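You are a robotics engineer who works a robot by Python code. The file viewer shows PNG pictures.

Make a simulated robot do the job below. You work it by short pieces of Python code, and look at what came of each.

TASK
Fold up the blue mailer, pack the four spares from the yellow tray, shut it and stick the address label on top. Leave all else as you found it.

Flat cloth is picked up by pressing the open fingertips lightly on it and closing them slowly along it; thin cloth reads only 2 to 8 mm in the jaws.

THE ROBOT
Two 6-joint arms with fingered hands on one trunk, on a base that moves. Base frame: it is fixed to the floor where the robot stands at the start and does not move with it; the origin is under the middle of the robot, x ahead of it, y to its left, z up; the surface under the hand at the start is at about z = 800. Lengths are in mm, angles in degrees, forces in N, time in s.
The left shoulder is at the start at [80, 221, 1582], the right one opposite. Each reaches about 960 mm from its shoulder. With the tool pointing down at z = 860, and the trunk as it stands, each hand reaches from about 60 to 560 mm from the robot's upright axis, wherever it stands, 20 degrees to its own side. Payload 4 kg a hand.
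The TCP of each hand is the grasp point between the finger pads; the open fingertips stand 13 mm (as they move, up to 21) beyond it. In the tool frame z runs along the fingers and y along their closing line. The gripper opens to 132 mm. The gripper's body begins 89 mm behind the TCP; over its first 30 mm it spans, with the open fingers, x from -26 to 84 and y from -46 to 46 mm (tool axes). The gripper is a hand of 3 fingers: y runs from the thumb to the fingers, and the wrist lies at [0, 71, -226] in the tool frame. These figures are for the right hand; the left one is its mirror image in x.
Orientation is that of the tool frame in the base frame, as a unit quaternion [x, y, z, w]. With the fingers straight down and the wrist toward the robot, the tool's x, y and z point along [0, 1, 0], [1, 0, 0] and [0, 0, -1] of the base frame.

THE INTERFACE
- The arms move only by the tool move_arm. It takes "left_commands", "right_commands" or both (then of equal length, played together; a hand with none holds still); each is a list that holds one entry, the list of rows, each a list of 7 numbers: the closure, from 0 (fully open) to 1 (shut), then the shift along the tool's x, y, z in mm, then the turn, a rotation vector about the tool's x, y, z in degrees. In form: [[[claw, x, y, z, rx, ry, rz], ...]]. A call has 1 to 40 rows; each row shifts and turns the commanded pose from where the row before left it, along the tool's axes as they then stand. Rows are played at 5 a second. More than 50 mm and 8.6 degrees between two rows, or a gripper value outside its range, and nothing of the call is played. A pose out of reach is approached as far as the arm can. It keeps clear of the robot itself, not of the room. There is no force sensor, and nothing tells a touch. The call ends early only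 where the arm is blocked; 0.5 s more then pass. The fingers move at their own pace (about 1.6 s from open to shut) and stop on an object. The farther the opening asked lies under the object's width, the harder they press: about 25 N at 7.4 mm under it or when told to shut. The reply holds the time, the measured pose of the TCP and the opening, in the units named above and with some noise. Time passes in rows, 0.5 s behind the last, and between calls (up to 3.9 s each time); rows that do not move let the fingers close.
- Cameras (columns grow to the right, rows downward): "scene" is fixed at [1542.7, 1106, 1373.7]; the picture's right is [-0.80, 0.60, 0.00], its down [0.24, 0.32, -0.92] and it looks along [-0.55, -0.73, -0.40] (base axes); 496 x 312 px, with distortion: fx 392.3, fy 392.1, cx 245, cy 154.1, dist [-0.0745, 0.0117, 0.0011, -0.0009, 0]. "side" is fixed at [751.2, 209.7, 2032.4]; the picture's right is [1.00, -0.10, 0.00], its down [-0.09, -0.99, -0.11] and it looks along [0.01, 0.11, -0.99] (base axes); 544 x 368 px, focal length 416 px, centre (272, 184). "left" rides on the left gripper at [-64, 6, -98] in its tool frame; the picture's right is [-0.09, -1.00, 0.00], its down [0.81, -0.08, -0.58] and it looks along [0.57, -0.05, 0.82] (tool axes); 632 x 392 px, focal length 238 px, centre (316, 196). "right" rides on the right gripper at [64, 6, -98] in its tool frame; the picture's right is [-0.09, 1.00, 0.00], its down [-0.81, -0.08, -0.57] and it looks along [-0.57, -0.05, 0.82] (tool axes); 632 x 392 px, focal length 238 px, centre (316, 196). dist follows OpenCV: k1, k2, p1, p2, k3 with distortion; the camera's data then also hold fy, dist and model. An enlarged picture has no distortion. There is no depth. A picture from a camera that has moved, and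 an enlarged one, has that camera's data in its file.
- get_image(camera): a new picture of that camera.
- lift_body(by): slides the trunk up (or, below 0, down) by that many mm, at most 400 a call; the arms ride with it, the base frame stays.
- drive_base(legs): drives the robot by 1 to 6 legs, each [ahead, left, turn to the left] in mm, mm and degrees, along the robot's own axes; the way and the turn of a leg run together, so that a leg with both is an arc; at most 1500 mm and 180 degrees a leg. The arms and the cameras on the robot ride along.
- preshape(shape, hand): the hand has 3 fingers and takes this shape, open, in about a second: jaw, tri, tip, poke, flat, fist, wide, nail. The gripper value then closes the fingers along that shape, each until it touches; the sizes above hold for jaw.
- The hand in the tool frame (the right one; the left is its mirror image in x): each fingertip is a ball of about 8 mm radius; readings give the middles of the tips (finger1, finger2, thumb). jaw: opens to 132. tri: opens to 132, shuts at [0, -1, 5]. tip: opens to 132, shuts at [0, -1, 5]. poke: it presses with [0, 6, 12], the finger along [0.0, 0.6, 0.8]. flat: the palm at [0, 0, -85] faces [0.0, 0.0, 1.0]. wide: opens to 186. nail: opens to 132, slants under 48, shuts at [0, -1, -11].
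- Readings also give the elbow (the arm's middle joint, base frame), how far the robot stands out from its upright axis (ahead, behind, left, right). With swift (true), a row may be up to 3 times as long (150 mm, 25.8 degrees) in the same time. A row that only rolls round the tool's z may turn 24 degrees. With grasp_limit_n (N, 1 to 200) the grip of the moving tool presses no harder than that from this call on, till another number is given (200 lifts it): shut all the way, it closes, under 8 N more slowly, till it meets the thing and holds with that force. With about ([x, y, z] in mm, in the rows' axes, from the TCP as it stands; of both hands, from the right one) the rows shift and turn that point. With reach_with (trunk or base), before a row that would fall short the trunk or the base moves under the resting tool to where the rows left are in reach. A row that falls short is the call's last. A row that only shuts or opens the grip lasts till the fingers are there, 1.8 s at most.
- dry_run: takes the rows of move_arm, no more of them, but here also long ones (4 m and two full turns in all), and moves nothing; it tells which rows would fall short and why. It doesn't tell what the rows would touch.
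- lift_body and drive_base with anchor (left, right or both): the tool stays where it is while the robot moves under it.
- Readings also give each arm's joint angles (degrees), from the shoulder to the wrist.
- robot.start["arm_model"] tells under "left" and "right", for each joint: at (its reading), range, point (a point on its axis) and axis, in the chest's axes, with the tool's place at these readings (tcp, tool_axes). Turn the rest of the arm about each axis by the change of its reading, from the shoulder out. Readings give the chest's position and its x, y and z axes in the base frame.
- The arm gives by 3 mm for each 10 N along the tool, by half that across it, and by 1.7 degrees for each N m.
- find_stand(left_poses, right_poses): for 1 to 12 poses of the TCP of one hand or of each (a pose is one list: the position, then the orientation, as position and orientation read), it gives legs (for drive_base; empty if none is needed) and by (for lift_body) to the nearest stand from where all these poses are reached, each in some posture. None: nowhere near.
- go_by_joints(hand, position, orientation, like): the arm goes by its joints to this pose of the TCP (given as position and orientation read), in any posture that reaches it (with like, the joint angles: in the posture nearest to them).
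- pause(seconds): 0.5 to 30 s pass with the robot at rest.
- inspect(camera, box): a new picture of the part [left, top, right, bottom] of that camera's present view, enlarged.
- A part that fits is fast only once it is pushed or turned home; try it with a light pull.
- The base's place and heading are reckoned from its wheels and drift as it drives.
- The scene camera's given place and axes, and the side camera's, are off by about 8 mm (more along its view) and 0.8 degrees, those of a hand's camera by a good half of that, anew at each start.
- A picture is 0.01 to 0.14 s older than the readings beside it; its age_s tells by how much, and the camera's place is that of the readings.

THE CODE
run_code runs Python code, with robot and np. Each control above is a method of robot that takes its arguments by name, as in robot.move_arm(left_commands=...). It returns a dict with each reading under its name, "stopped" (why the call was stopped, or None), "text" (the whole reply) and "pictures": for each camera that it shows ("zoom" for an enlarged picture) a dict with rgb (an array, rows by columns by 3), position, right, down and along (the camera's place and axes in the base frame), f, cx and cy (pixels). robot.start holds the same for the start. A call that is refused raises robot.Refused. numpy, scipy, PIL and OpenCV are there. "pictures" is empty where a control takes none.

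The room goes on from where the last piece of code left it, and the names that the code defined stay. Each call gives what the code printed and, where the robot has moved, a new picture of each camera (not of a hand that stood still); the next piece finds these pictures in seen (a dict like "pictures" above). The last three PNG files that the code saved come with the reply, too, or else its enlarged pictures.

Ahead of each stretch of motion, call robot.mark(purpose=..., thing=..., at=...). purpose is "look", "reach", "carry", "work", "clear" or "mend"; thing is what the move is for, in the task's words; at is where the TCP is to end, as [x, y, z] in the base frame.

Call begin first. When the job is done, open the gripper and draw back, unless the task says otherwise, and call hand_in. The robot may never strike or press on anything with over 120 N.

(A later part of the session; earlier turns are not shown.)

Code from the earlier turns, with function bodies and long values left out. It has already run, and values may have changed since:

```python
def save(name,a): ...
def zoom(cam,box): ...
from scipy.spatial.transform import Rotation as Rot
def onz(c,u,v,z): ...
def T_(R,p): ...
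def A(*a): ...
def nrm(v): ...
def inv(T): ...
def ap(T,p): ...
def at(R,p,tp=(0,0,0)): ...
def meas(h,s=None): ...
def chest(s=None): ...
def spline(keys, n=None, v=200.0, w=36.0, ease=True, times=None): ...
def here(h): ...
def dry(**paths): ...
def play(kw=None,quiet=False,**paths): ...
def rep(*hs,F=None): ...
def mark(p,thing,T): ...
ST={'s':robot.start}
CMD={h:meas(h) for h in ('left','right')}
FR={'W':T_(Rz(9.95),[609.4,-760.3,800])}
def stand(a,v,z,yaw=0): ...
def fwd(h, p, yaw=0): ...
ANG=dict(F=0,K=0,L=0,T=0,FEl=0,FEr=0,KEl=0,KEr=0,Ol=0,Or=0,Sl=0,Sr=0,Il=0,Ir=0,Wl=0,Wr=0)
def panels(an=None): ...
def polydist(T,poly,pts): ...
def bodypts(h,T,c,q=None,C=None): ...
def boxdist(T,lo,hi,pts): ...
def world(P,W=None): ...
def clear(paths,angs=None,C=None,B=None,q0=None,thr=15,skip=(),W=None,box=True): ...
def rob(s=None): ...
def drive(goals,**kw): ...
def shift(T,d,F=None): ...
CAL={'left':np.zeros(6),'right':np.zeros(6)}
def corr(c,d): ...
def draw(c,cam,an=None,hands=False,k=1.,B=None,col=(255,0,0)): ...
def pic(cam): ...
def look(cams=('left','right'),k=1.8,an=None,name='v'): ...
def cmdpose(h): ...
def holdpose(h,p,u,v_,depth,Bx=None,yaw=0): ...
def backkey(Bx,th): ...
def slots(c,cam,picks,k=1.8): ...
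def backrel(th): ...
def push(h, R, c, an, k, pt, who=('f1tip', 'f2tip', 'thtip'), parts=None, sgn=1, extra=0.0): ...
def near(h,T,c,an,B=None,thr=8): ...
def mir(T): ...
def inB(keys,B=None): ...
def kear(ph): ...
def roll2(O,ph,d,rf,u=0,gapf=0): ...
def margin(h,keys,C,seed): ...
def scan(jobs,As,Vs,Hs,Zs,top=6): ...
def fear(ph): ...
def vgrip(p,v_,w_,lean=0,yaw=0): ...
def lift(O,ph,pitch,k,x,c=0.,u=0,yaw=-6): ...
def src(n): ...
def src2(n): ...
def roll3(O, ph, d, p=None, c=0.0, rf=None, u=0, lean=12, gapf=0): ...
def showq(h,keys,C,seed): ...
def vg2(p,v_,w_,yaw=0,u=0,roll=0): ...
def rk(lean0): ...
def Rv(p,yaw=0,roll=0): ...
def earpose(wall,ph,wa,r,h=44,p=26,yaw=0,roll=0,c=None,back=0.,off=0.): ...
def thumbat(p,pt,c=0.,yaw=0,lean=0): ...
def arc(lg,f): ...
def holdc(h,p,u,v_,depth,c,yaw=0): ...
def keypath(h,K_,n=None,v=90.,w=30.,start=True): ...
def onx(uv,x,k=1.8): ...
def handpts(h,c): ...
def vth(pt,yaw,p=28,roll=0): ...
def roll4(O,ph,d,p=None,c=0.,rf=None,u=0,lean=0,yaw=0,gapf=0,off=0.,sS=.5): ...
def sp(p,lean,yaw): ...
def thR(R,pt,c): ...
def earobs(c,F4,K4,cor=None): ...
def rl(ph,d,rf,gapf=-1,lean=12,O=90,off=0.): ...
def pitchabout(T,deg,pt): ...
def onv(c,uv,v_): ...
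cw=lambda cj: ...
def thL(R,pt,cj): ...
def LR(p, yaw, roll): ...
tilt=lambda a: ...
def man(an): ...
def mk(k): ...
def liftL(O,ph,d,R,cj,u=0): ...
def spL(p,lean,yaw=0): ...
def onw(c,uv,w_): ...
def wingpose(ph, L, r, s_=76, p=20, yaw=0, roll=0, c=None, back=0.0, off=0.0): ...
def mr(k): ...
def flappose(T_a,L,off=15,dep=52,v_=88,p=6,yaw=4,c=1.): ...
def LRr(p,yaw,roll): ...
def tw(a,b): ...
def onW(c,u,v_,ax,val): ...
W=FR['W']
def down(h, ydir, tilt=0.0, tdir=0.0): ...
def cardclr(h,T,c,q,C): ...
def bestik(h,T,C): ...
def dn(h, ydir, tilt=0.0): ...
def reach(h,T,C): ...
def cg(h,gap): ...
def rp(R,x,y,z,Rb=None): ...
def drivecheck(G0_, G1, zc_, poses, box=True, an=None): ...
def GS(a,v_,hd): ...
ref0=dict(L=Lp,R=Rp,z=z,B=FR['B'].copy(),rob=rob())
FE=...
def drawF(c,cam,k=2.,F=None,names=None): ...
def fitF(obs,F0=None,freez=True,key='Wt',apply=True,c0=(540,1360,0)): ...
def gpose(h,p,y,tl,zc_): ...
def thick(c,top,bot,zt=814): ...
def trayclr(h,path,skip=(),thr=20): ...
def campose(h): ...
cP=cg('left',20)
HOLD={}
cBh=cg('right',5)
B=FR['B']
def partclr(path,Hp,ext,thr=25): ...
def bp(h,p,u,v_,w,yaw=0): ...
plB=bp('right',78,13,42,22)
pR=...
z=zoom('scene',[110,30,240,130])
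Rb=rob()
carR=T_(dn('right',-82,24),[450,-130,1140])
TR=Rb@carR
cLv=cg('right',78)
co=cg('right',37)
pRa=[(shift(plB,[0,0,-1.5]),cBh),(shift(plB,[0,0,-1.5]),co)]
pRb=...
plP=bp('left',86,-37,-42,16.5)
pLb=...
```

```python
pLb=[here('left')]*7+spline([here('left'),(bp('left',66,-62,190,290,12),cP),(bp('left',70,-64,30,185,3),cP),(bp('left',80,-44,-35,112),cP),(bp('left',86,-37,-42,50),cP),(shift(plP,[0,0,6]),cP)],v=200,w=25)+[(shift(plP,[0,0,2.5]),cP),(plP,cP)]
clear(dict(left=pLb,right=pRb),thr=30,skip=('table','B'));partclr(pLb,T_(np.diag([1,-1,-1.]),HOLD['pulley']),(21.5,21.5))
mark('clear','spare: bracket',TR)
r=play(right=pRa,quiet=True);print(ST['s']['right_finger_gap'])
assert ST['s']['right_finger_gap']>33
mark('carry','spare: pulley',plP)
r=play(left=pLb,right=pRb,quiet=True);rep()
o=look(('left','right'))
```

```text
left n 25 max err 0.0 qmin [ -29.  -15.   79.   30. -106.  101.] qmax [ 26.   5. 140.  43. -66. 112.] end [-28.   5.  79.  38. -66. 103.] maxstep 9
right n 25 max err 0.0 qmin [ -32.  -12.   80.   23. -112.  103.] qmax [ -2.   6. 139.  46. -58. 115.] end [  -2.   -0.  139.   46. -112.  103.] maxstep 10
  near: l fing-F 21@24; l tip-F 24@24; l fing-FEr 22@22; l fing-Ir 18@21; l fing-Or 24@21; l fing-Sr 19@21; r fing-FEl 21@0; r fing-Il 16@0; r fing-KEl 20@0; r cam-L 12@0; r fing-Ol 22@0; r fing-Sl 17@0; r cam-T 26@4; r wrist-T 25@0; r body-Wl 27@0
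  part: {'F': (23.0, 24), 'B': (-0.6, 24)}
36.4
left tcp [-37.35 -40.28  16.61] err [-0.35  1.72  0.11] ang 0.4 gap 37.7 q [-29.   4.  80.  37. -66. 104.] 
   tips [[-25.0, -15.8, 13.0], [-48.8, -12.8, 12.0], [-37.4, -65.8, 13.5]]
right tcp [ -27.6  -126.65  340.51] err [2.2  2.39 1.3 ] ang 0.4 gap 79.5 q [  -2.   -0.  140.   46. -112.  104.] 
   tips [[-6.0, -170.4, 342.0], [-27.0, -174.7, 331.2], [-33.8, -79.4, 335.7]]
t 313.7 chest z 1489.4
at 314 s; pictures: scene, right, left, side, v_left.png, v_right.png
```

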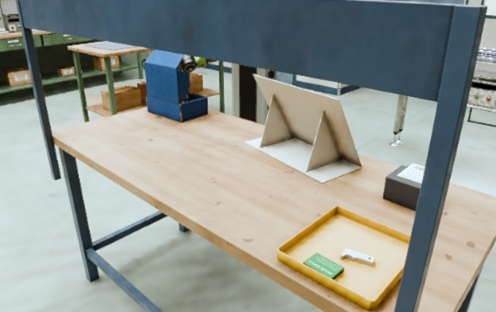

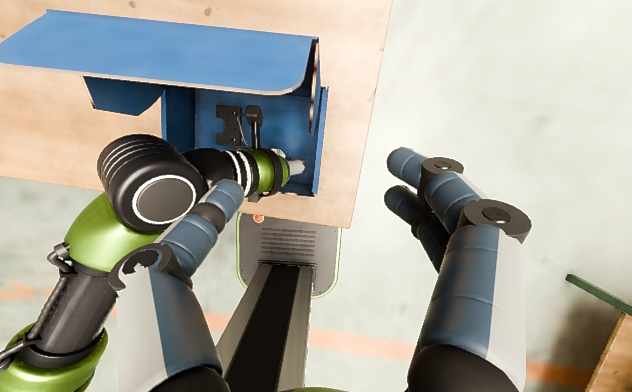

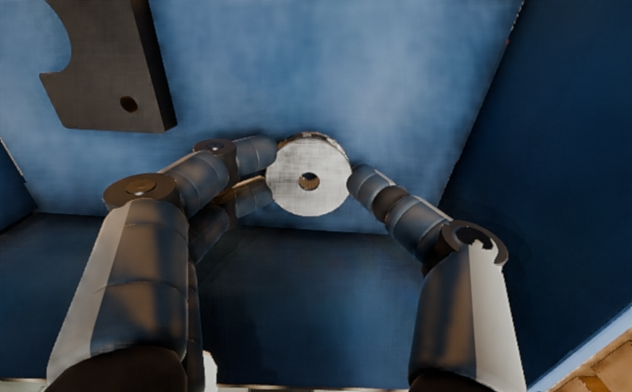

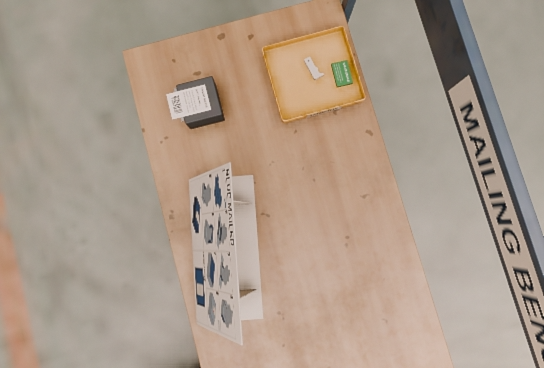

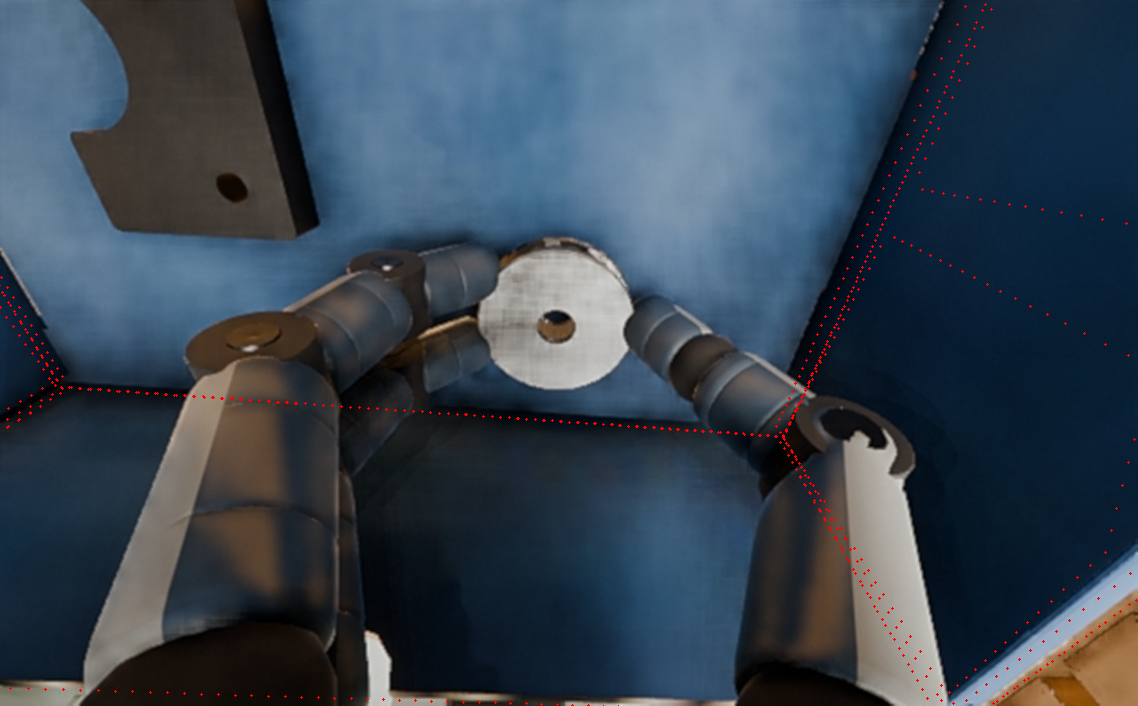

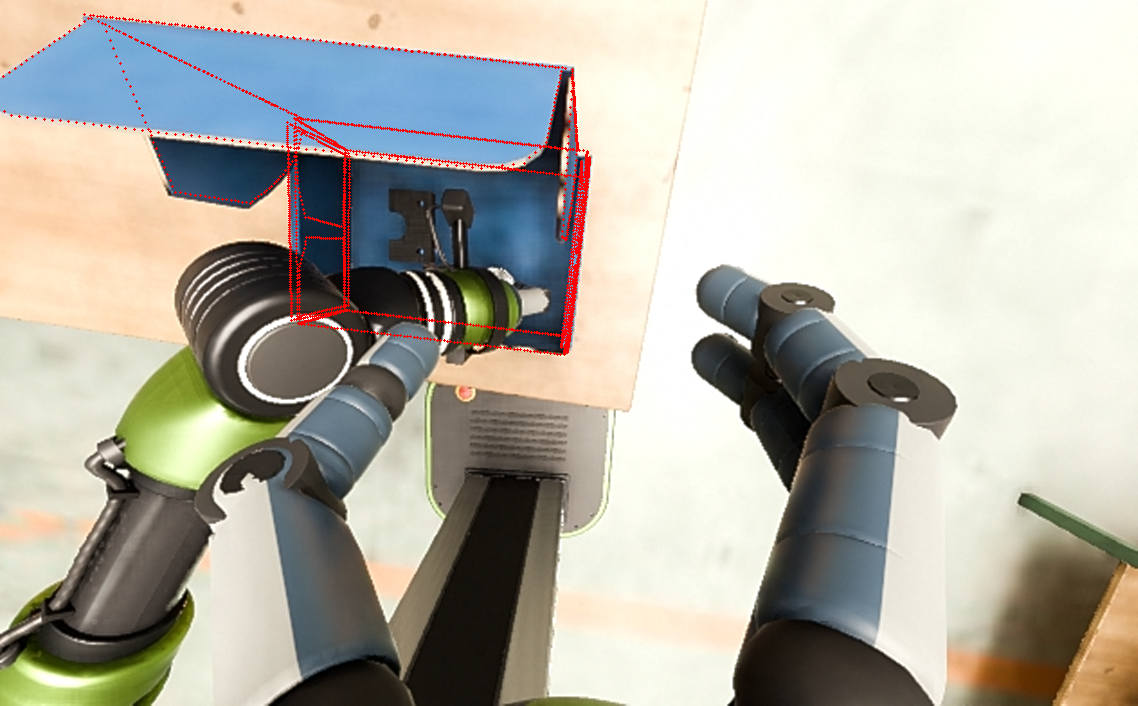

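```python
l1,l2,l3,l4=[A(*FE[k][:2]) for k in('l1','l2','l3','l4')]
el=nrm(l4-l1);en=A(-el[1],el[0]);print(el,en,[(round((p-l1)@el,1),round((p-l1)@en,1)) for p in(l2,l3,l4)])
lc=l1+el*35+en*14.3;yl=np.degrees(np.arctan2(el[1],el[0]))
g1_,g2_,g3_,g4_=[A(*FE[k][:2]) for k in('g1','g2','g3','g4')]
gc=(g1_+g2_+g3_+g4_)/4;eg=nrm(g1_+g2_-g3_-g4_);yg=np.degrees(np.arctan2(eg[1],eg[0]));print(lc,yl,gc,yg)
for z_ in (1490,1470,1450):
  for hd in (4,0,-4,-8):
    for a in (-60,-40,-20,0,15):
        for v_ in range(1320,1100,-5):
            L=ap(inv(stand(a,v_,800,hd))@W,[[20,1515,0],[62,1515,0]])
            if L[:,1].min()>=308: break
        C=stand(a,v_,z_,hd)
        Tg=W@at(dn('left',yg,3),[gc[0]-4,gc[1],13],[0,0,4.5]);Tl=W@at(dn('right',yl,3),[lc[0],lc[1],13],[0,0,4.5])
        rg,rl=reach('left',Tg,C),reach('right',Tl,C)
        if max(rg,rl)<716:
            cl_=[cardclr('right',shift(Tl,[0,0,d]),.4,bestik('right',shift(Tl,[0,0,d]),C),C) for d in(0,60,120,180,240,300)]
            print((a,v_,hd,z_),'r %.0f %.0f'%(rg,rl),np.round(cl_))
```

```text
[ 0.21 -0.98] [0.98 0.21] [(np.float64(0.8), np.float64(20.0)), (np.float64(69.3), np.float64(31.6)), (np.float64(69.8), np.float64(0.0))]
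[ 542.56 1362.13] -78.0141374413427 [ 620.8  1321.38] 87.22045892030701
(0, 1200, 4, 1490) r 708 708 [75. 51. 44. 47. 56. 73.]
(15, 1200, 4, 1490) r 697 698 [63. 43. 38. 41. 51. 69.]
(15, 1205, 0, 1490) r 685 709 [77. 52. 45. 47. 57. 74.]
(-20, 1200, 4, 1470) r 712 709 [66. 41. 35. 39. 50. 69.]
(0, 1200, 4, 1470) r 696 695 [47. 28. 25. 30. 42. 62.]
(15, 1200, 4, 1470) r 684 686 [36. 21. 19. 25. 38. 58.]
(0, 1205, 0, 1470) r 684 706 [62. 38. 33. 37. 48. 67.]
(15, 1205, 0, 1470) r 672 696 [48. 29. 25. 30. 43. 62.]
(15, 1205, -4, 1470) r 660 709 [67. 41. 35. 39. 51. 69.]
(-40, 1195, 4, 1450) r 716 713 [65. 35. 30. 34. 47. 68.]
(-20, 1200, 4, 1450) r 700 697 [36. 18. 16. 22. 36. 58.]
(0, 1200, 4, 1450) r 684 683 [19.  7.  7. 14. 30. 53.]
(15, 1200, 4, 1450) r 672 674 [11.  1.  2. 10. 26. 50.]
(-20, 1205, 0, 1450) r 687 708 [55. 29. 25. 30. 43. 64.]
(0, 1205, 0, 1450) r 671 694 [32. 16. 14. 21. 35. 57.]
(15, 1205, 0, 1450) r 660 684 [20.  8.  7. 15. 30. 53.]
(0, 1205, -4, 1450) r 659 707 [54. 29. 24. 30. 43. 64.]
(15, 1205, -4, 1450) r 648 697 [36. 19. 16. 23. 37. 59.]
(15, 1200, -8, 1450) r 636 712 [63. 35. 29. 34. 47. 68.]
at 314 s; pictures: none, as the robot has not moved
```

```python
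carL=T_(dn('left',95,27),[500,200,1140]);TL=Rb@carL;cG=cg('left',84);co=cg('left',50)
pLa=[(plP,co)]
pLb=spline([(plP,co),(bp('left',86,-38,-42,55),co),(bp('left',80,-46,-34,115),co),(bp('left',70,-62,35,190,3),co),(bp('left',65,-50,140,280,4),cG),(TL,cG)],v=210,w=25)
print(len(pLb),(inv(B)@TL)[:3,3]);qe=clear(dict(left=pLb,right=[here('right')]),thr=40,skip=('table','B'))
G3=GS(0,1205,3)
drivecheck(rob(),G3,1490,dict(left=(carL,cG),right=(inv(rob())@CMD['right'],cLv)))
```

```text
13 [  3.55 203.05 339.21]
left n 13 max err 0.0 qmin [ -29.  -13.   82.   30. -106.   99.] qmax [  8.   4. 137.  44. -68. 112.] end [   8.    2.  134.   44. -106.  102.] maxstep 10
right n 13 max err 0.0 qmin [  -2.   -0.  139.   46. -112.  104.] qmax [  -2.   -0.  139.   46. -112.  104.] end [  -2.   -0.  139.   46. -112.  104.] maxstep 0
  near: l fing-F 21@0; l tip-F 25@2; l fing-FEr 15@0; l tip-FEr 38@0; l fing-Ir 11@0; l tip-Ir 34@0; l fing-Or 17@0; l fing-Sr 12@0; l arm-T 38@1; l cam-T 32@4; l wrist-T 33@1
left [   8.    3.  134.   43. -106.  102.]
right [  -2.   -0.  138.   46. -111.  103.]
[411.56167735217804, 1029.3383032001443, -3.0499999999999985]
{('left', 'table'): (258, np.str_('arm'), np.float64(0.65)), ('left', 'card'): (71, np.str_('f2tip'), np.float64(0.25)), ('left', 'beam'): (176, np.str_('cam'), np.float64(1.0)), ('left', 'box'): (62, np.str_('thtip'), np.float64(0.0)), ('right', 'table'): (255, np.str_('arm'), np.float64(1.0)), ('right', 'card'): (26, np.str_('arm'), np.float64(1.0)), ('right', 'beam'): (200, np.str_('cam'), np.float64(1.0)), ('right', 'box'): (28, np.str_('f2tip'), np.float64(0.15)), 'legL': (61, np.float64(1.0)), 'legR': (15, np.float64(0.12))}
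at 314 s; pictures: none, as the robot has not moved
```

```python
carR=T_(dn('right',-82,26),[535,-115,1175]);TR=Rb@carR
pRb=spline([here('right'),(TR,cLv)],n=len(pLb))
qe=clear(dict(left=pLb,right=pRb),thr=60,skip=('table','B','F','FEr','Ir','Or','Sr'))
Gm=GS(-290,520,5)
drivecheck(rob(),Gm,1490,dict(left=(carL,cG),right=(carR,cLv)))
drivecheck(Gm,G3,1490,dict(left=(carL,cG),right=(carR,cLv)))
```

```text
left n 13 max err 0.0 qmin [ -29.  -13.   82.   30. -106.   99.] qmax [  8.   4. 137.  44. -68. 112.] end [   8.    2.  134.   44. -106.  102.] maxstep 10
right n 13 max err 0.0 qmin [  -4.    0.  128.   45. -112.  104.] qmax [  -2.   14.  139.   46. -111.  105.] end [  -4.   14.  128.   45. -111.  105.] maxstep 1
  near: l fing-KEr 45@0; l tip-KEr 55@0; l cam-L 44@0; l arm-T 38@1; l cam-T 32@4; l fing-T 53@10; l tip-T 50@10; l wrist-T 33@1; l fing-Wl 55@6; l tip-Wl 52@6; l body-Wr 51@0; l fing-Wr 56@2; l wrist-other 56@2; r fing-T 58@5; r tip-T 53@5
left [   8.    3.  134.   43. -106.  102.]
right [  -4.   14.  127.   45. -111.  105.]
[74.80917849345805, 367.9868090876129, -1.0499999999999958]
{('left', 'table'): (305, np.str_('arm'), np.float64(1.0)), ('left', 'card'): (50, np.str_('f2tip'), np.float64(0.73)), ('left', 'beam'): (474, np.str_('cam'), np.float64(1.0)), ('left', 'box'): (62, np.str_('thtip'), np.float64(0.0)), ('right', 'table'): (282, np.str_('arm'), np.float64(1.0)), ('right', 'card'): (239, np.str_('th'), np.float64(1.0)), ('right', 'beam'): (408, np.str_('cam'), np.float64(1.0)), ('right', 'box'): (71, np.str_('thtip'), np.float64(0.0)), 'legL': (729, np.float64(1.0)), 'legR': (39, np.float64(0.35))}
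left [   8.    3.  134.   43. -106.  102.]
right [  -4.   14.  127.   45. -111.  105.]
[337.0938729403814, 663.1356636418785, -2.0000000000000018]
{('left', 'table'): (258, np.str_('arm'), np.float64(0.58)), ('left', 'card'): (50, np.str_('f2tip'), np.float64(0.0)), ('left', 'beam'): (176, np.str_('cam'), np.float64(1.0)), ('left', 'box'): (395, np.str_('th'), np.float64(0.0)), ('right', 'table'): (275, np.str_('arm'), np.float64(0.22)), ('right', 'card'): (3, np.str_('arm'), np.float64(1.0)), ('right', 'beam'): (120, np.str_('cam'), np.float64(1.0)), ('right', 'box'): (136, np.str_('f2'), np.float64(0.0)), 'legL': (61, np.float64(1.0)), 'legR': (245, np.float64(0.0))}
at 314 s; pictures: none, as the robot has not moved
```

```python
C3=shift(G3,[0,0,1490])
Tg=W@at(dn('left',yg,3),[gc[0]-4,gc[1],13],[0,0,4.5])
LP=[]
for T in (Tg,shift(Tg,[-20,10,120],W),shift(Tg,[-60,40,230],W),G3@T_(dn('left',95,27),[500,260,1140])):
    LP.append(bodypts('left',T,cG,bestik('left',T,C3),C3)[0])
LP=np.vstack(LP)
for z_ in (1140,1200):
  for x in (330,400,470,540,600):
    row=[]
    for y in (-150,-80,-20,40):
        T=G3@T_(dn('right',-85,26),[x,y,z_]);q=bestik('right',T,C3)
        if q is None: row.append('      -       ');continue
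        P,N=bodypts('right',T,cLv,q,C3);o_=(np.linalg.norm(P[:,None,:3]-LP[None,:,:3],axis=-1)-P[:,None,3]-LP[None,:,3]).min()
        bm=(boxdist(W,(695,-50,430),(760,1620,800),P[:,:3])-P[:,3]).min()
        row.append('c%3.0f o%3.0f b%3.0f j%4.0f'%(world(P)['card'].min(),o_,bm,q[4]))
    print(z_,x,' | '.join(row))
```

```text
1140 330       -        |       -        |       -        | c 72 o 25 b333 j -93
1140 400       -        | c 62 o145 b257 j-102 | c 52 o 86 b260 j -98 | c 45 o 27 b264 j -95
1140 470 c 23 o178 b184 j-109 | c 25 o122 b187 j-103 | c 25 o 86 b191 j -99 | c 21 o 32 b194 j -95
1140 540 c  0 o156 b114 j-107 | c  3 o 92 b117 j-102 | c  5 o 42 b121 j -98 | c 10 o -5 b124 j -94
1140 600 c 16 o156 b 54 j-105 | c 16 o 94 b 58 j-100 | c 20 o 37 b 61 j -96 | c 28 o-15 b 64 j -91
1200 330       -        |       -        |       -        |       -       
1200 400       -        |       -        | c 28 o 98 b260 j-110 | c 26 o 45 b264 j-106
1200 470       -        | c  4 o132 b187 j-113 | c  7 o 86 b191 j-109 | c 13 o 50 b194 j-105
1200 540 c 13 o172 b114 j-115 | c 13 o105 b117 j-110 | c 17 o 50 b121 j-106 | c 25 o -2 b124 j-102
1200 600 c 46 o173 b 54 j-111 | c 44 o106 b 58 j-107 | c 47 o 52 b 61 j-103 | c 53 o  4 b 64 j -99
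at 314 s; pictures: none, as the robot has not moved
```

```python
carR=T_(dn('right',-85,26),[400,-70,1140]);TR=Rb@carR
carL=T_(dn('left',95,27),[500,250,1140]);TL=Rb@carL
pLb=spline([(plP,co),(bp('left',86,-38,-42,55),co),(bp('left',80,-46,-34,115),co),(bp('left',70,-62,35,190,3),co),(bp('left',65,-50,160,280,4),cG),(TL,cG)],v=210,w=25)
pRb=[here('right')]*6+spline([here('right'),(TR,cLv)],n=len(pLb)-6)
qe=clear(dict(left=pLb,right=pRb),thr=60,skip=('table','B','F','FEr','Ir','Or','Sr'))
Gm=GS(-320,480,5)
drivecheck(rob(),Gm,1490,dict(left=(carL,cG),right=(carR,cLv)))
drivecheck(Gm,G3,1490,dict(left=(carL,cG),right=(carR,cLv)))
mark('clear','spare: pulley',TL)
r=play(left=pLa,quiet=True);print(ST['s']['left_finger_gap'])
assert ST['s']['left_finger_gap']>46
r=play(left=pLb,right=pRb,quiet=True);rep()
o=look(('right',))
```

```text
left n 14 max err 0.0 qmin [ -29.  -13.   82.   30. -110.   96.] qmax [ 16.   4. 137.  48. -68. 112.] end [  16.    4.  133.   48. -110.   97.] maxstep 10
right n 14 max err 0.0 qmin [ -18.   -8.  139.   34. -112.  104.] qmax [  -2.   -0.  147.   46. -102.  112.] end [ -18.   -8.  147.   34. -102.  112.] maxstep 3
  near: l fing-KEr 45@0; l tip-KEr 55@0; l cam-L 44@0; l arm-T 38@1; l cam-T 31@4; l wrist-T 32@1; l fing-Wl 55@6; l tip-Wl 53@6; l body-Wr 51@0; l fing-Wr 56@2; l body-other 57@3; l wrist-other 47@3
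left [  16.    4.  132.   48. -110.   97.]
right [ -18.   -8.  146.   34. -102.  112.]
[41.096875580180296, 331.0605230535164, -1.0499999999999958]
{('left', 'table'): (318, np.str_('arm'), np.float64(1.0)), ('left', 'card'): (54, np.str_('f2tip'), np.float64(0.65)), ('left', 'beam'): (509, np.str_('cam'), np.float64(1.0)), ('left', 'box'): (104, np.str_('thtip'), np.float64(0.0)), ('right', 'table'): (322, np.str_('f2tip'), np.float64(0.0)), ('right', 'card'): (231, np.str_('thtip'), np.float64(1.0)), ('right', 'beam'): (576, np.str_('cam'), np.float64(1.0)), ('right', 'box'): (79, np.str_('f1tip'), np.float64(0.65)), 'legL': (772, np.float64(1.0)), 'legR': (49, np.float64(0.38))}
left [  16.    4.  132.   48. -110.   97.]
right [ -18.   -8.  146.   34. -102.  112.]
[369.8127144941565, 700.9474510988982, -2.0000000000000018]
{('left', 'table'): (260, np.str_('arm'), np.float64(1.0)), ('left', 'card'): (50, np.str_('f2tip'), np.float64(0.22)), ('left', 'beam'): (178, np.str_('cam'), np.float64(1.0)), ('left', 'box'): (406, np.str_('th'), np.float64(0.0)), ('right', 'table'): (253, np.str_('arm'), np.float64(0.73)), ('right', 'card'): (58, np.str_('thtip'), np.float64(0.3)), ('right', 'beam'): (258, np.str_('cam'), np.float64(1.0)), ('right', 'box'): (127, np.str_('f1tip'), np.float64(0.0)), 'legL': (61, np.float64(1.0)), 'legR': (210, np.float64(0.0))}
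52.0
time: 319.6
left_position: [677.6, -288.6, 1140.5]
left_orientation: [-0.176, 0.956, 0.042, 0.23]
left_finger_gap: 84.6
left_shape: wide
left_fingertips: [[-11.5, 49.2, 5.1], [11.9, 48.6, 6.9], [-0.1, -50.8, 3.9]]
left_joint angles: [15.7, 3.6, 0.0, 133.4, 48.1, -110.3, 97.6]
left_elbow: [333.2, -394.5, 1117.7]
right_position: [671.9, -624.7, 1139.3]
right_orientation: [0.958, 0.181, 0.218, -0.043]
right_finger_gap: 79.5
right_shape: jaw
right_fingertips: [[12.4, 47.1, 4.0], [-11.6, 47.3, 5.3], [0.7, -47.6, 5.4]]
right_joint angles: [-16.0, -8.6, 0.0, 146.8, 35.8, -102.4, 110.7]
right_elbow: [390.3, -865.6, 1110.8]
right hand out of reach, approached as far as the arm can: row 14 (row 14: joint 3 at its end (1 is at the shoulder); short by 4.0 mm and 0.0 degrees)
left joints allow a turn about the tool's z of: [0.0, -80.0]
right joints allow a turn about the tool's z of: [0.0, -10.0]
trunk travel left (down, up): [-742.0, 98.0]
robot x, y, heading: [264.7, -664.9, 16.0]
stands out: [525.0, 290.0, 366.0, 309.0]
chest position: [266.8, -663.0, 1489.1]
chest axes: [[0.9607, 0.2777, -0.0014], [-0.2777, 0.9607, -0.0003], [0.0013, 0.0007, 1.0]]
left tcp [  1.77 250.94 339.71] err [ 0.73 -2.05  0.5 ] ang 0.2 gap 84.6 q [  16.    4.  133.   48. -110.   98.] 
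   tips [[7.6, 301.4, 340.4], [-12.2, 298.1, 328.1], [10.5, 200.8, 336.3]]
right tcp [-80.07 -75.1  338.51] err [ 2.68 -3.47 -0.7 ] ang 0.6 gap 79.5 q [ -16.   -9.  147.   36. -102.  111.] 
   tips [[-60.5, -119.8, 340.1], [-81.3, -123.0, 328.5], [-84.0, -27.6, 334.1]]
t 319.6 chest z 1489.1
at 320 s; pictures: scene, right, left, side, v_right.png
```

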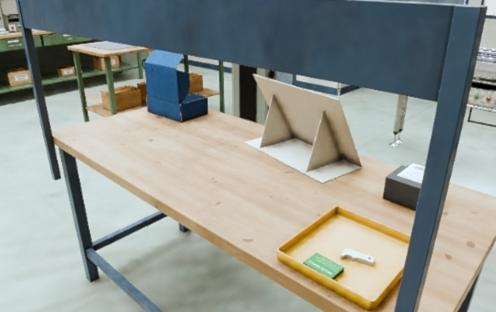

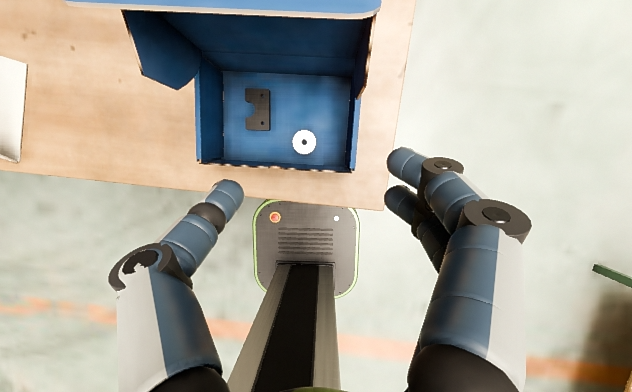

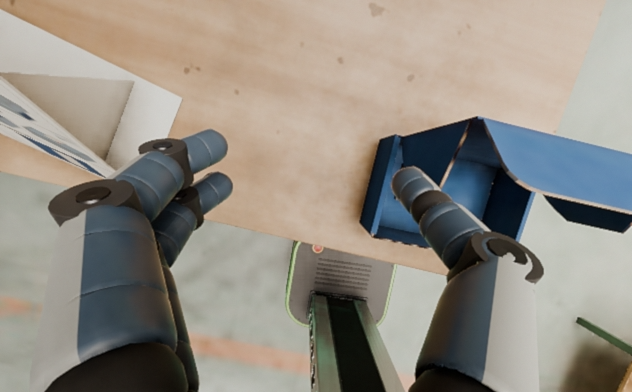

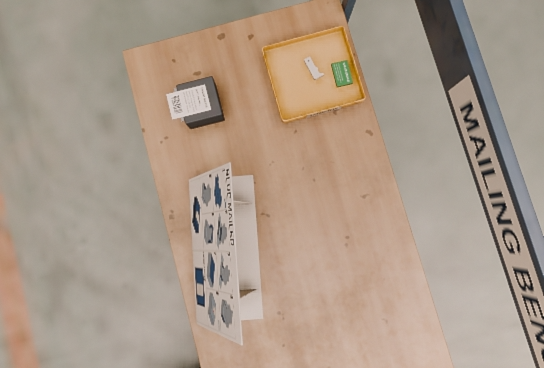

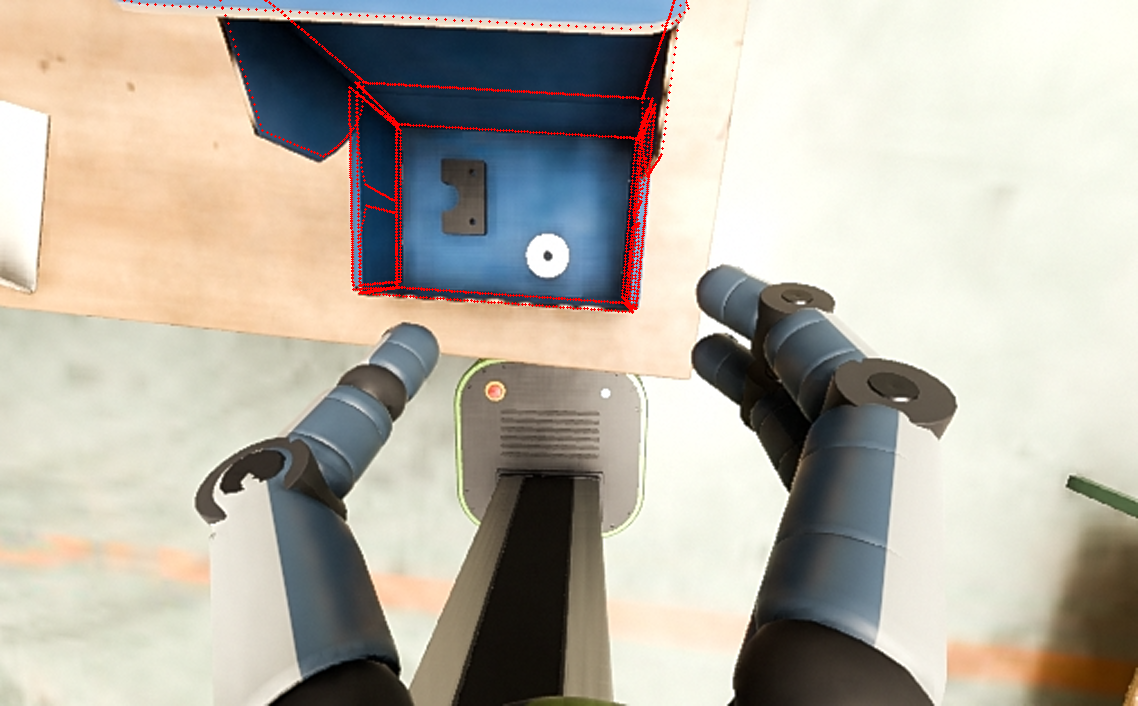

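```python
ST['bad']=False
ref1=dict(R=o['right'],B=FR['B'].copy())
mark('reach','spares in the yellow tray',G3@carL)
r=drive([Gm,G3])
for h in CMD:
    T=cmdpose(h);CMD[h]=T if T is not None else meas(h)
rep(F=W)
a=drawF(pic('left'),'left');b=drawF(pic('right'),'right');save('a.png',a);save('b.png',b)
```

```text
legs [[41.1, 331.1, -1.0], [369.8, 700.9, -2.0]]
robot in W [ -13.19 1212.49] [391.6, 439.6, 14.6]
left tcp [ 462.52 1489.45  341.2 ] err [-1.64 -1.25  0.75] ang 0.1 gap 84.6 q [  16.    4.  133.   48. -110.   98.] 
   tips [[466.9, 1540.0, 341.9], [447.3, 1536.2, 329.6], [472.6, 1439.6, 337.8]]
right tcp [ 390.27 1162.11  337.4 ] err [ 0.37 -1.1  -0.42] ang 0.1 gap 79.5 q [ -16.   -9.  147.   36. -102.  111.] 
   tips [[410.9, 1117.9, 339.0], [390.2, 1114.2, 327.4], [385.2, 1209.6, 333.0]]
t 325.9 chest z 1488.8
at 326 s; pictures: scene, right, left, side, a.png, b.png
```

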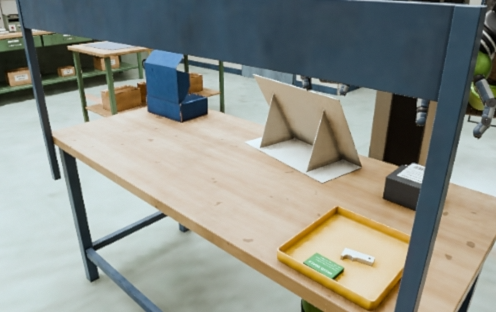

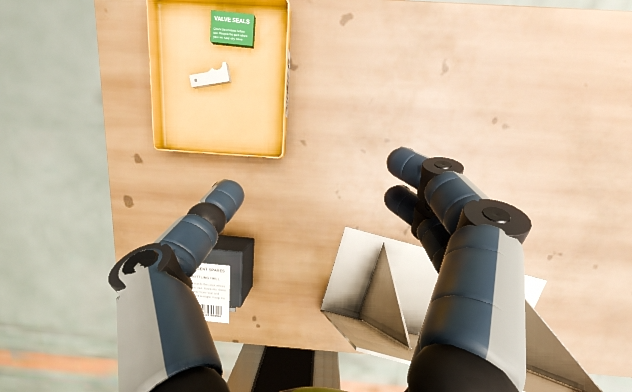

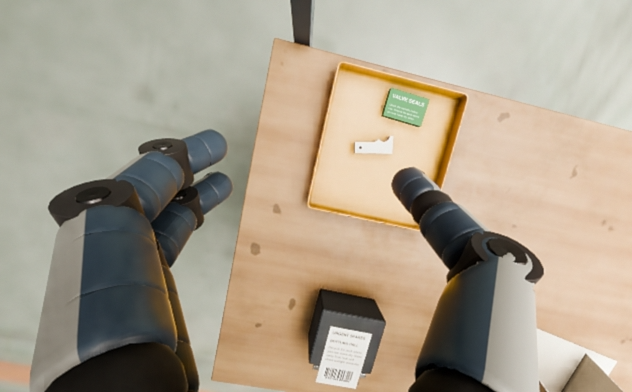

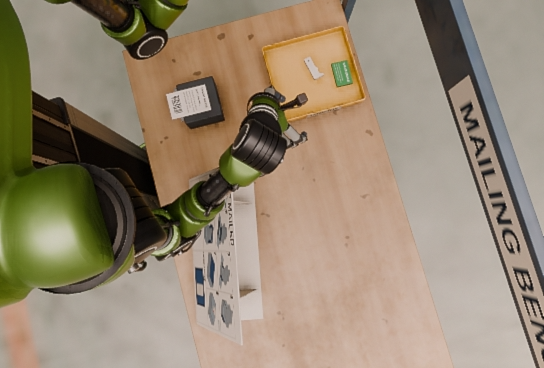

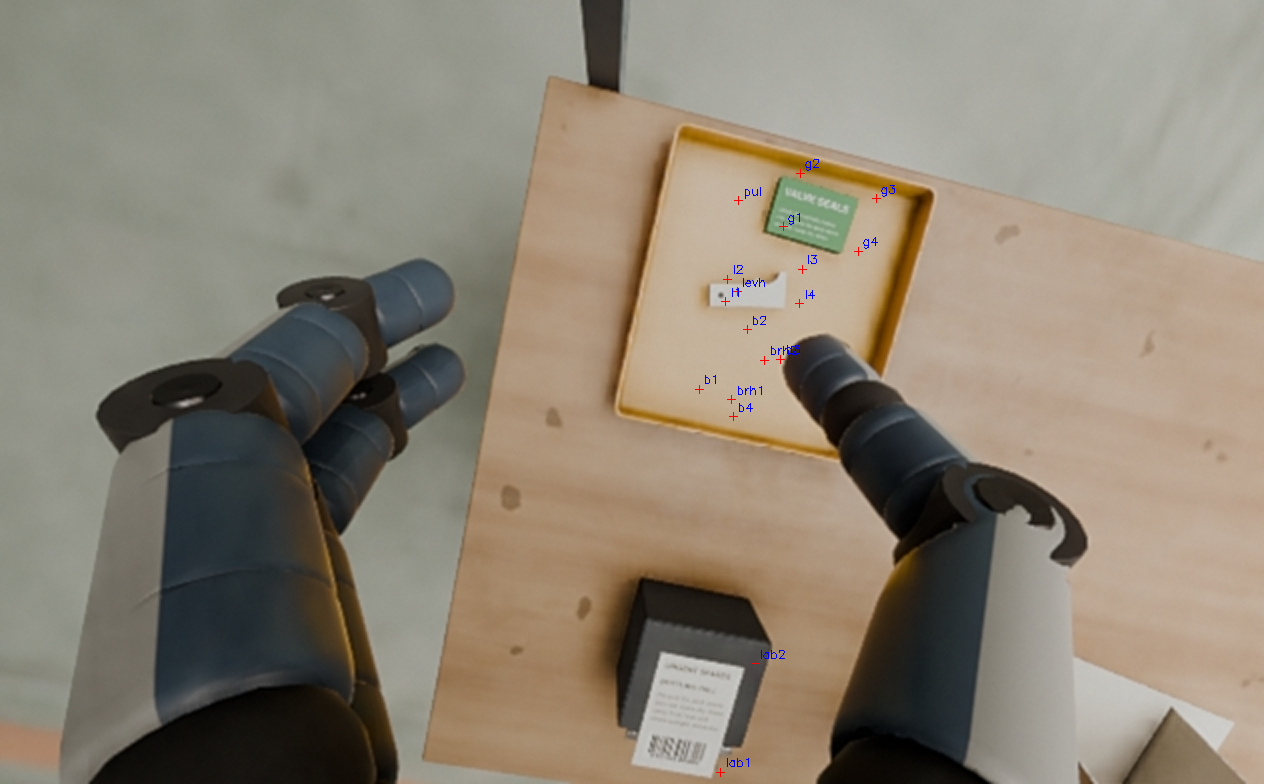

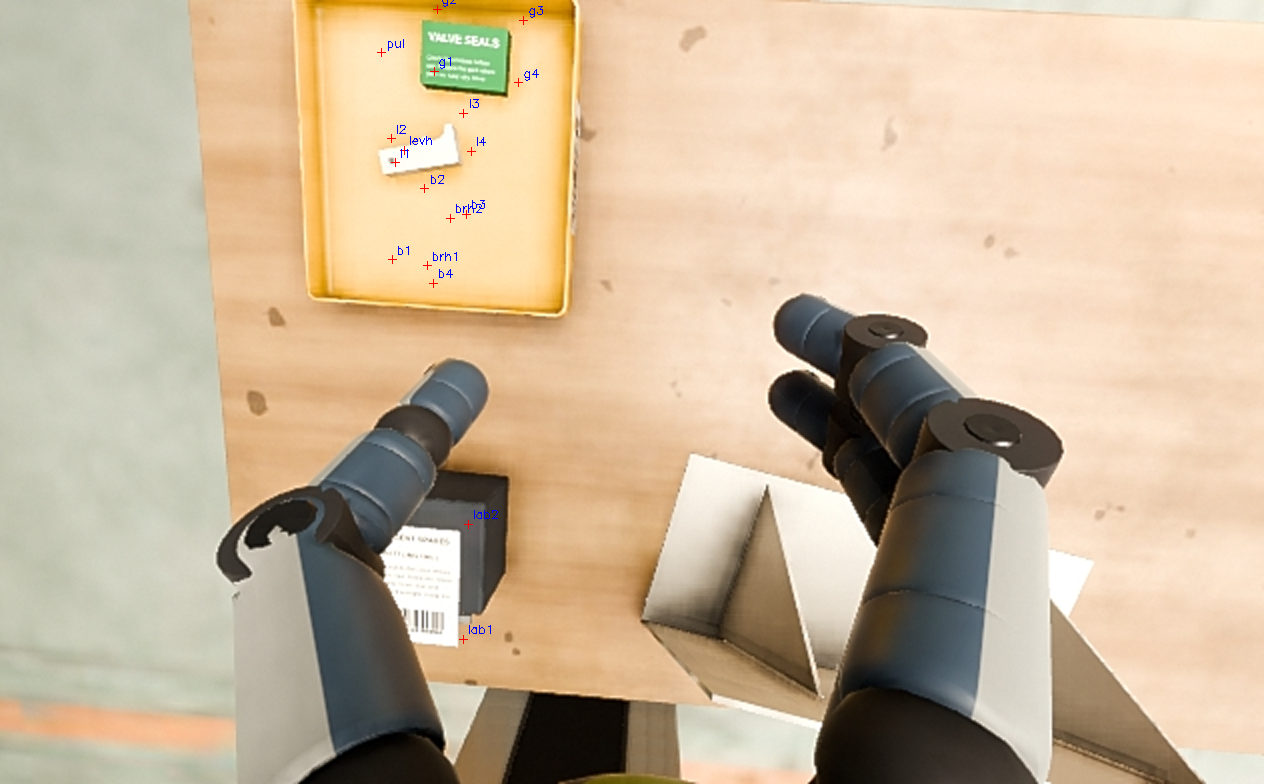

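```python
zL=zoom('left',[310,70,470,170]);zR=zoom('right',[150,0,310,100]);zLb=zoom('left',[270,285,440,392])
save('a.png',drawF(zL,'left'));save('b.png',drawF(zR,'right'));save('c.png',drawF(zLb,'left'))
```

```text
at 326 s; pictures: a.png, b.png, c.png
```

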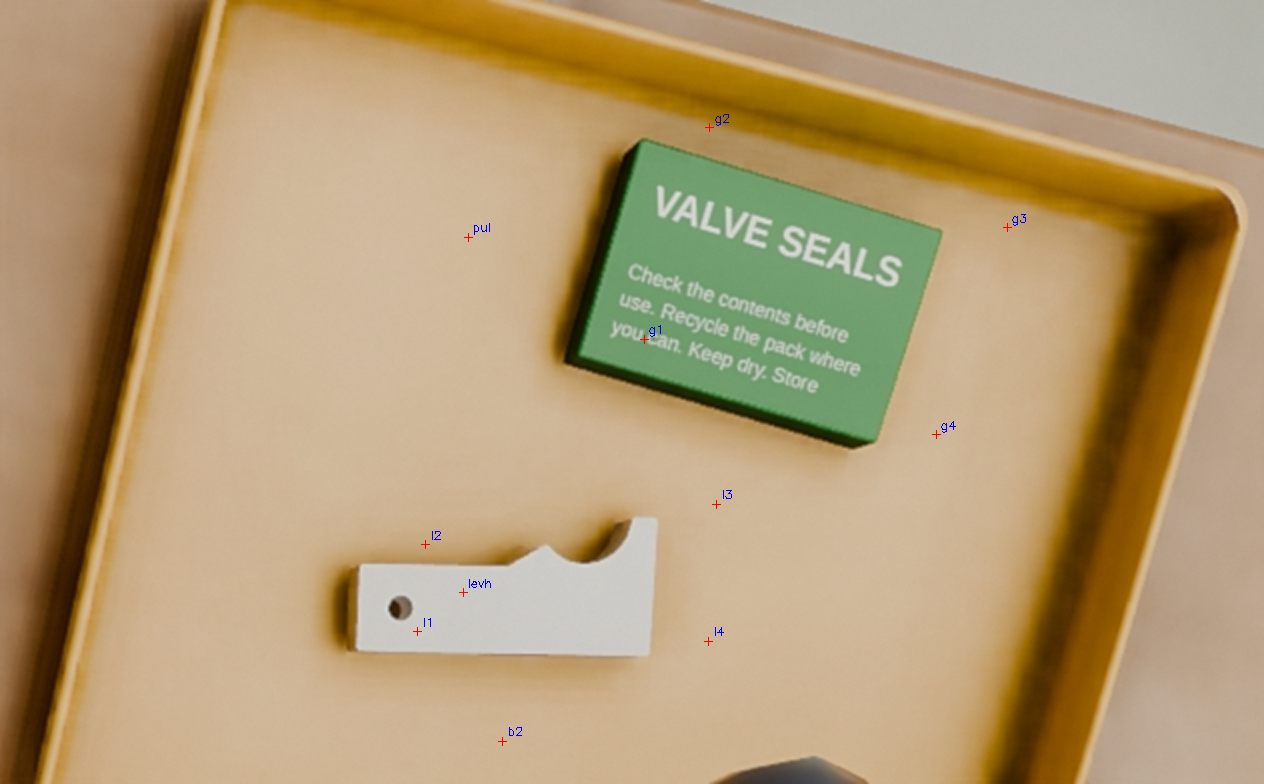

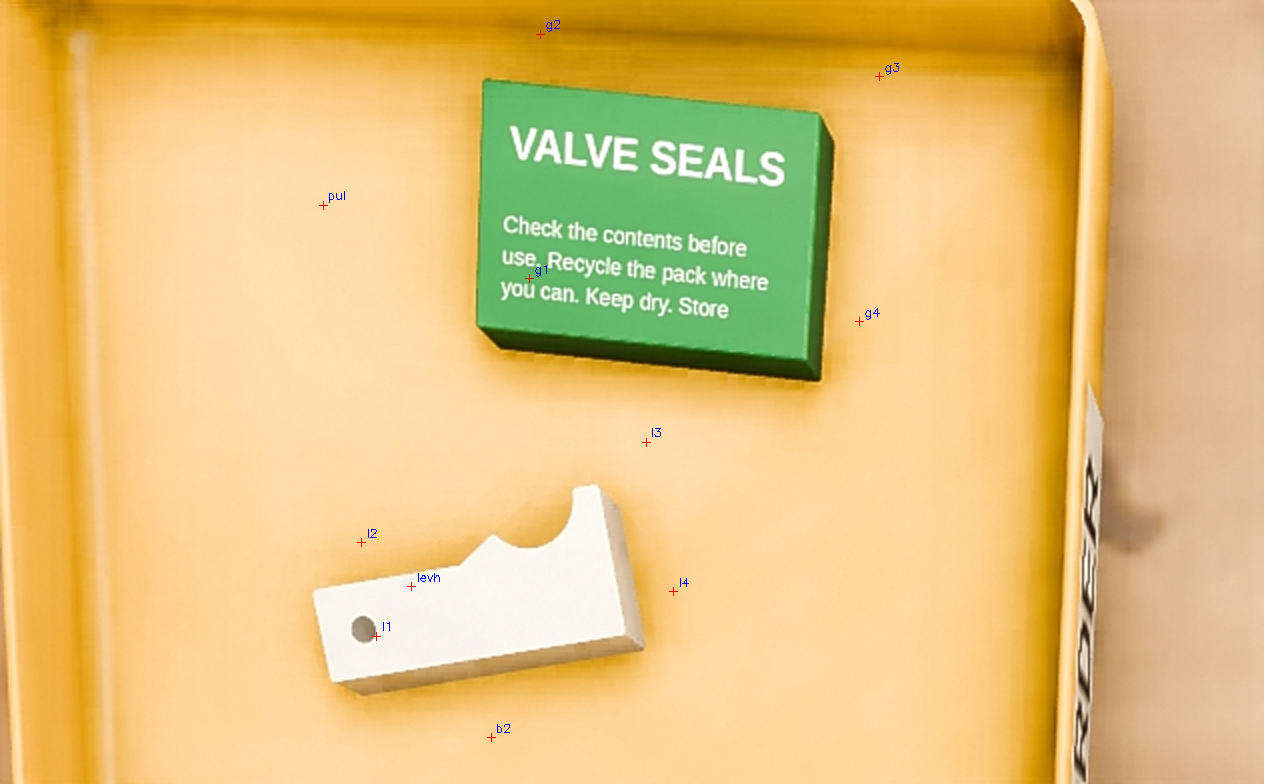

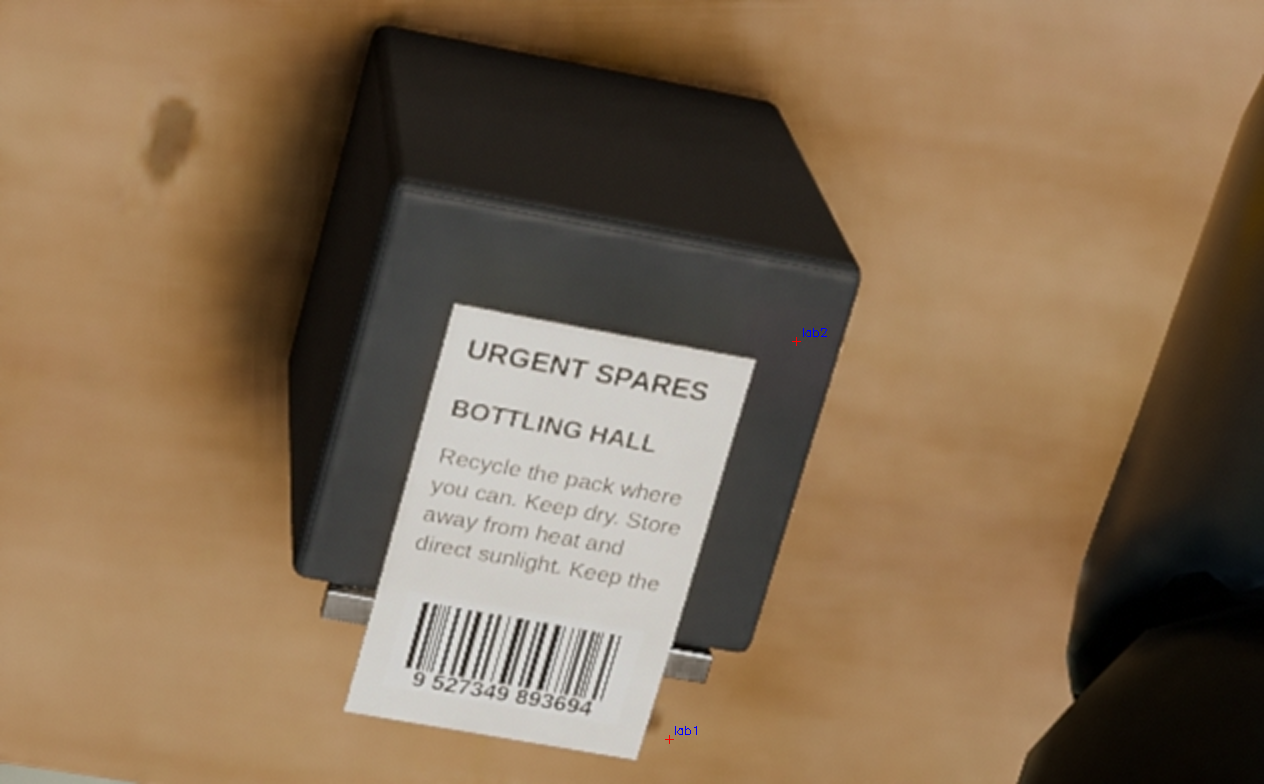

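```python
oL=dict(levh=(400,607),g1=(578,358),g2=(641,139),g3=(942,231),g4=(877,441),l1=(356,651),l2=(360,564),l3=(657,518),l4=(649,655))
oR=dict(levh=(363,629),g1=(477,325),g2=(485,79),g3=(820,113),g4=(806,360),l1=(331,682),l2=(313,591),l3=(598,485),l4=(624,634))
oLb=dict(lab1=(637,759),lab2=(757,359))
Wt_old=FR['Wt'].copy()
fitF([(zR,'right',2,oR)],freez=False,apply=False)
fitF([(zL,'left',2,oL),(zLb,'left',2,oLb)],freez=False);Wt=FR['Wt'];Wti=inv(Wt)
cLb=corr(zLb,CAL['left'])
for n,p in dict(lab1=(637,759),lab2=(757,359),lab3=(454,303),lab4=(345,711),barR=(709,683),barR2=(713,650),barL=(321,617),dFR=(750,651),dFL=(295,574),dBL=(403,182),dBR=(859,268)).items(): print(n,ap(Wti,onz(cLb,p[0]/2,p[1]/2,873)))
C=chest();print('chest',(Wti@C)[:3,3])
gG=gpose('left',gc+A(-4,0),yg,2,14.);gLv=gpose('right',lc,yl,2,14.)
print(reach('left',gG,C),reach('right',gLv,C))
hovG=shift(gG,[0,0,38]);cG=cg('left',83)
m1=T_(Rot.from_matrix(np.array([CMD['left'][:3,:3],gG[:3,:3]])).mean().as_matrix(),ap(Wt,[560,1390,220]))
pL=spline([here('left'),(m1,cG),(shift(hovG,[-6,5,55],Wt),cG),(hovG,cG)],v=210)
clear(dict(left=pL+[(gG,cG)],right=[here('right')]),thr=80,box=False,W=Wt)
trayclr('left',pL+[(gG,cG)],skip=('bracket','pulley'));print(len(pL))
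d_=dry(left=pL+[(gG,cG)])
```

```text
fitF [-10.02  10.79   0.     0.92] res [0.6 0.3 0.6 0.8 0.2 0.2 0.7 0.6 0.5]
fitF [-6.98 13.17  0.    0.83] res [0.8 1.  0.5 1.2 1.1 0.5 0.8 0.7 0.3 0.7 0.4]
lab1 [  98.09 1298.06   76.  ]
lab2 [ 212.18 1296.25   76.  ]
lab3 [ 212.96 1373.18   76.  ]
lab4 [  98.85 1374.31   76.  ]
barR [ 122.53 1285.31   76.  ]
barR2 [ 131.86 1286.68   76.  ]
barL [ 123.69 1386.07   76.  ]
dFR [ 133.23 1277.29   76.  ]
dFL [ 134.25 1395.03   76.  ]
dBL [ 241.55 1392.53   76.  ]
dBR [ 240.57 1277.65   76.  ]
chest [  -8.27 1199.7   691.8 ]
715.8998134354109 718.7359593246022
left n 12 max err 0.0 qmin [  -6.    4.   26.   40. -109.   72.] qmax [ 14.  39. 130.  47. -69.  97.] end [ -6.  39.  26.  44. -69.  72.] maxstep 19
right n 12 max err 0.0 qmin [ -17.   -8.  146.   35. -102.  111.] qmax [ -17.   -8.  146.   35. -102.  111.] end [ -17.   -8.  146.   35. -102.  111.] maxstep 0
  near: l fing-table 11@11; l tip-table 5@11; r arm-card 67@0
left {'far': (19.9, 'f1', 11), 'green': (3.8, 'thtip', 11)}
11
DRY: every row is in reach
left fingertips at the last pose, as now bent (base frame): [[987.0, 724.0, 810.0], [963.0, 721.0, 809.0], [990.0, 623.0, 811.0]]
at 326 s; pictures: scene, side
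```

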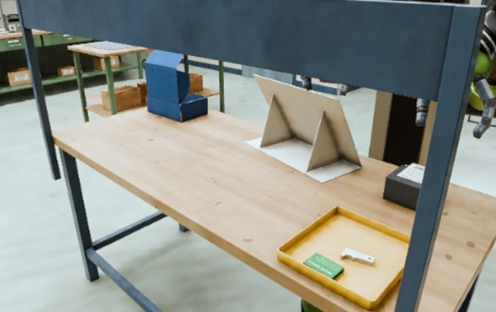

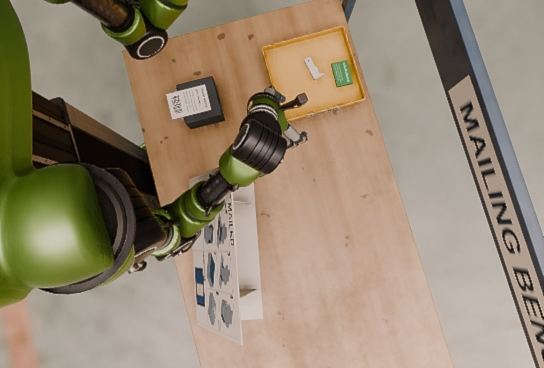

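```python
mark('reach','spare: valve seals box',gG)
r=play(left=pL,quiet=True);rep('left',F=Wt)
zL2=pic('left');save('a.png',drawF(zL2,'left'))
```

```text
left tcp [ 615.35 1321.73   56.9 ] err [-1.32 -0.15  0.4 ] ang 0.2 gap 84.6 q [ -6.  30.  48.  41. -79.  82.] 
   tips [[629.3, 1370.3, 52.1], [606.0, 1370.8, 49.4], [613.2, 1271.0, 53.1]]
t 328.6 chest z 1489.4
at 329 s; pictures: scene, left, side, a.png
```

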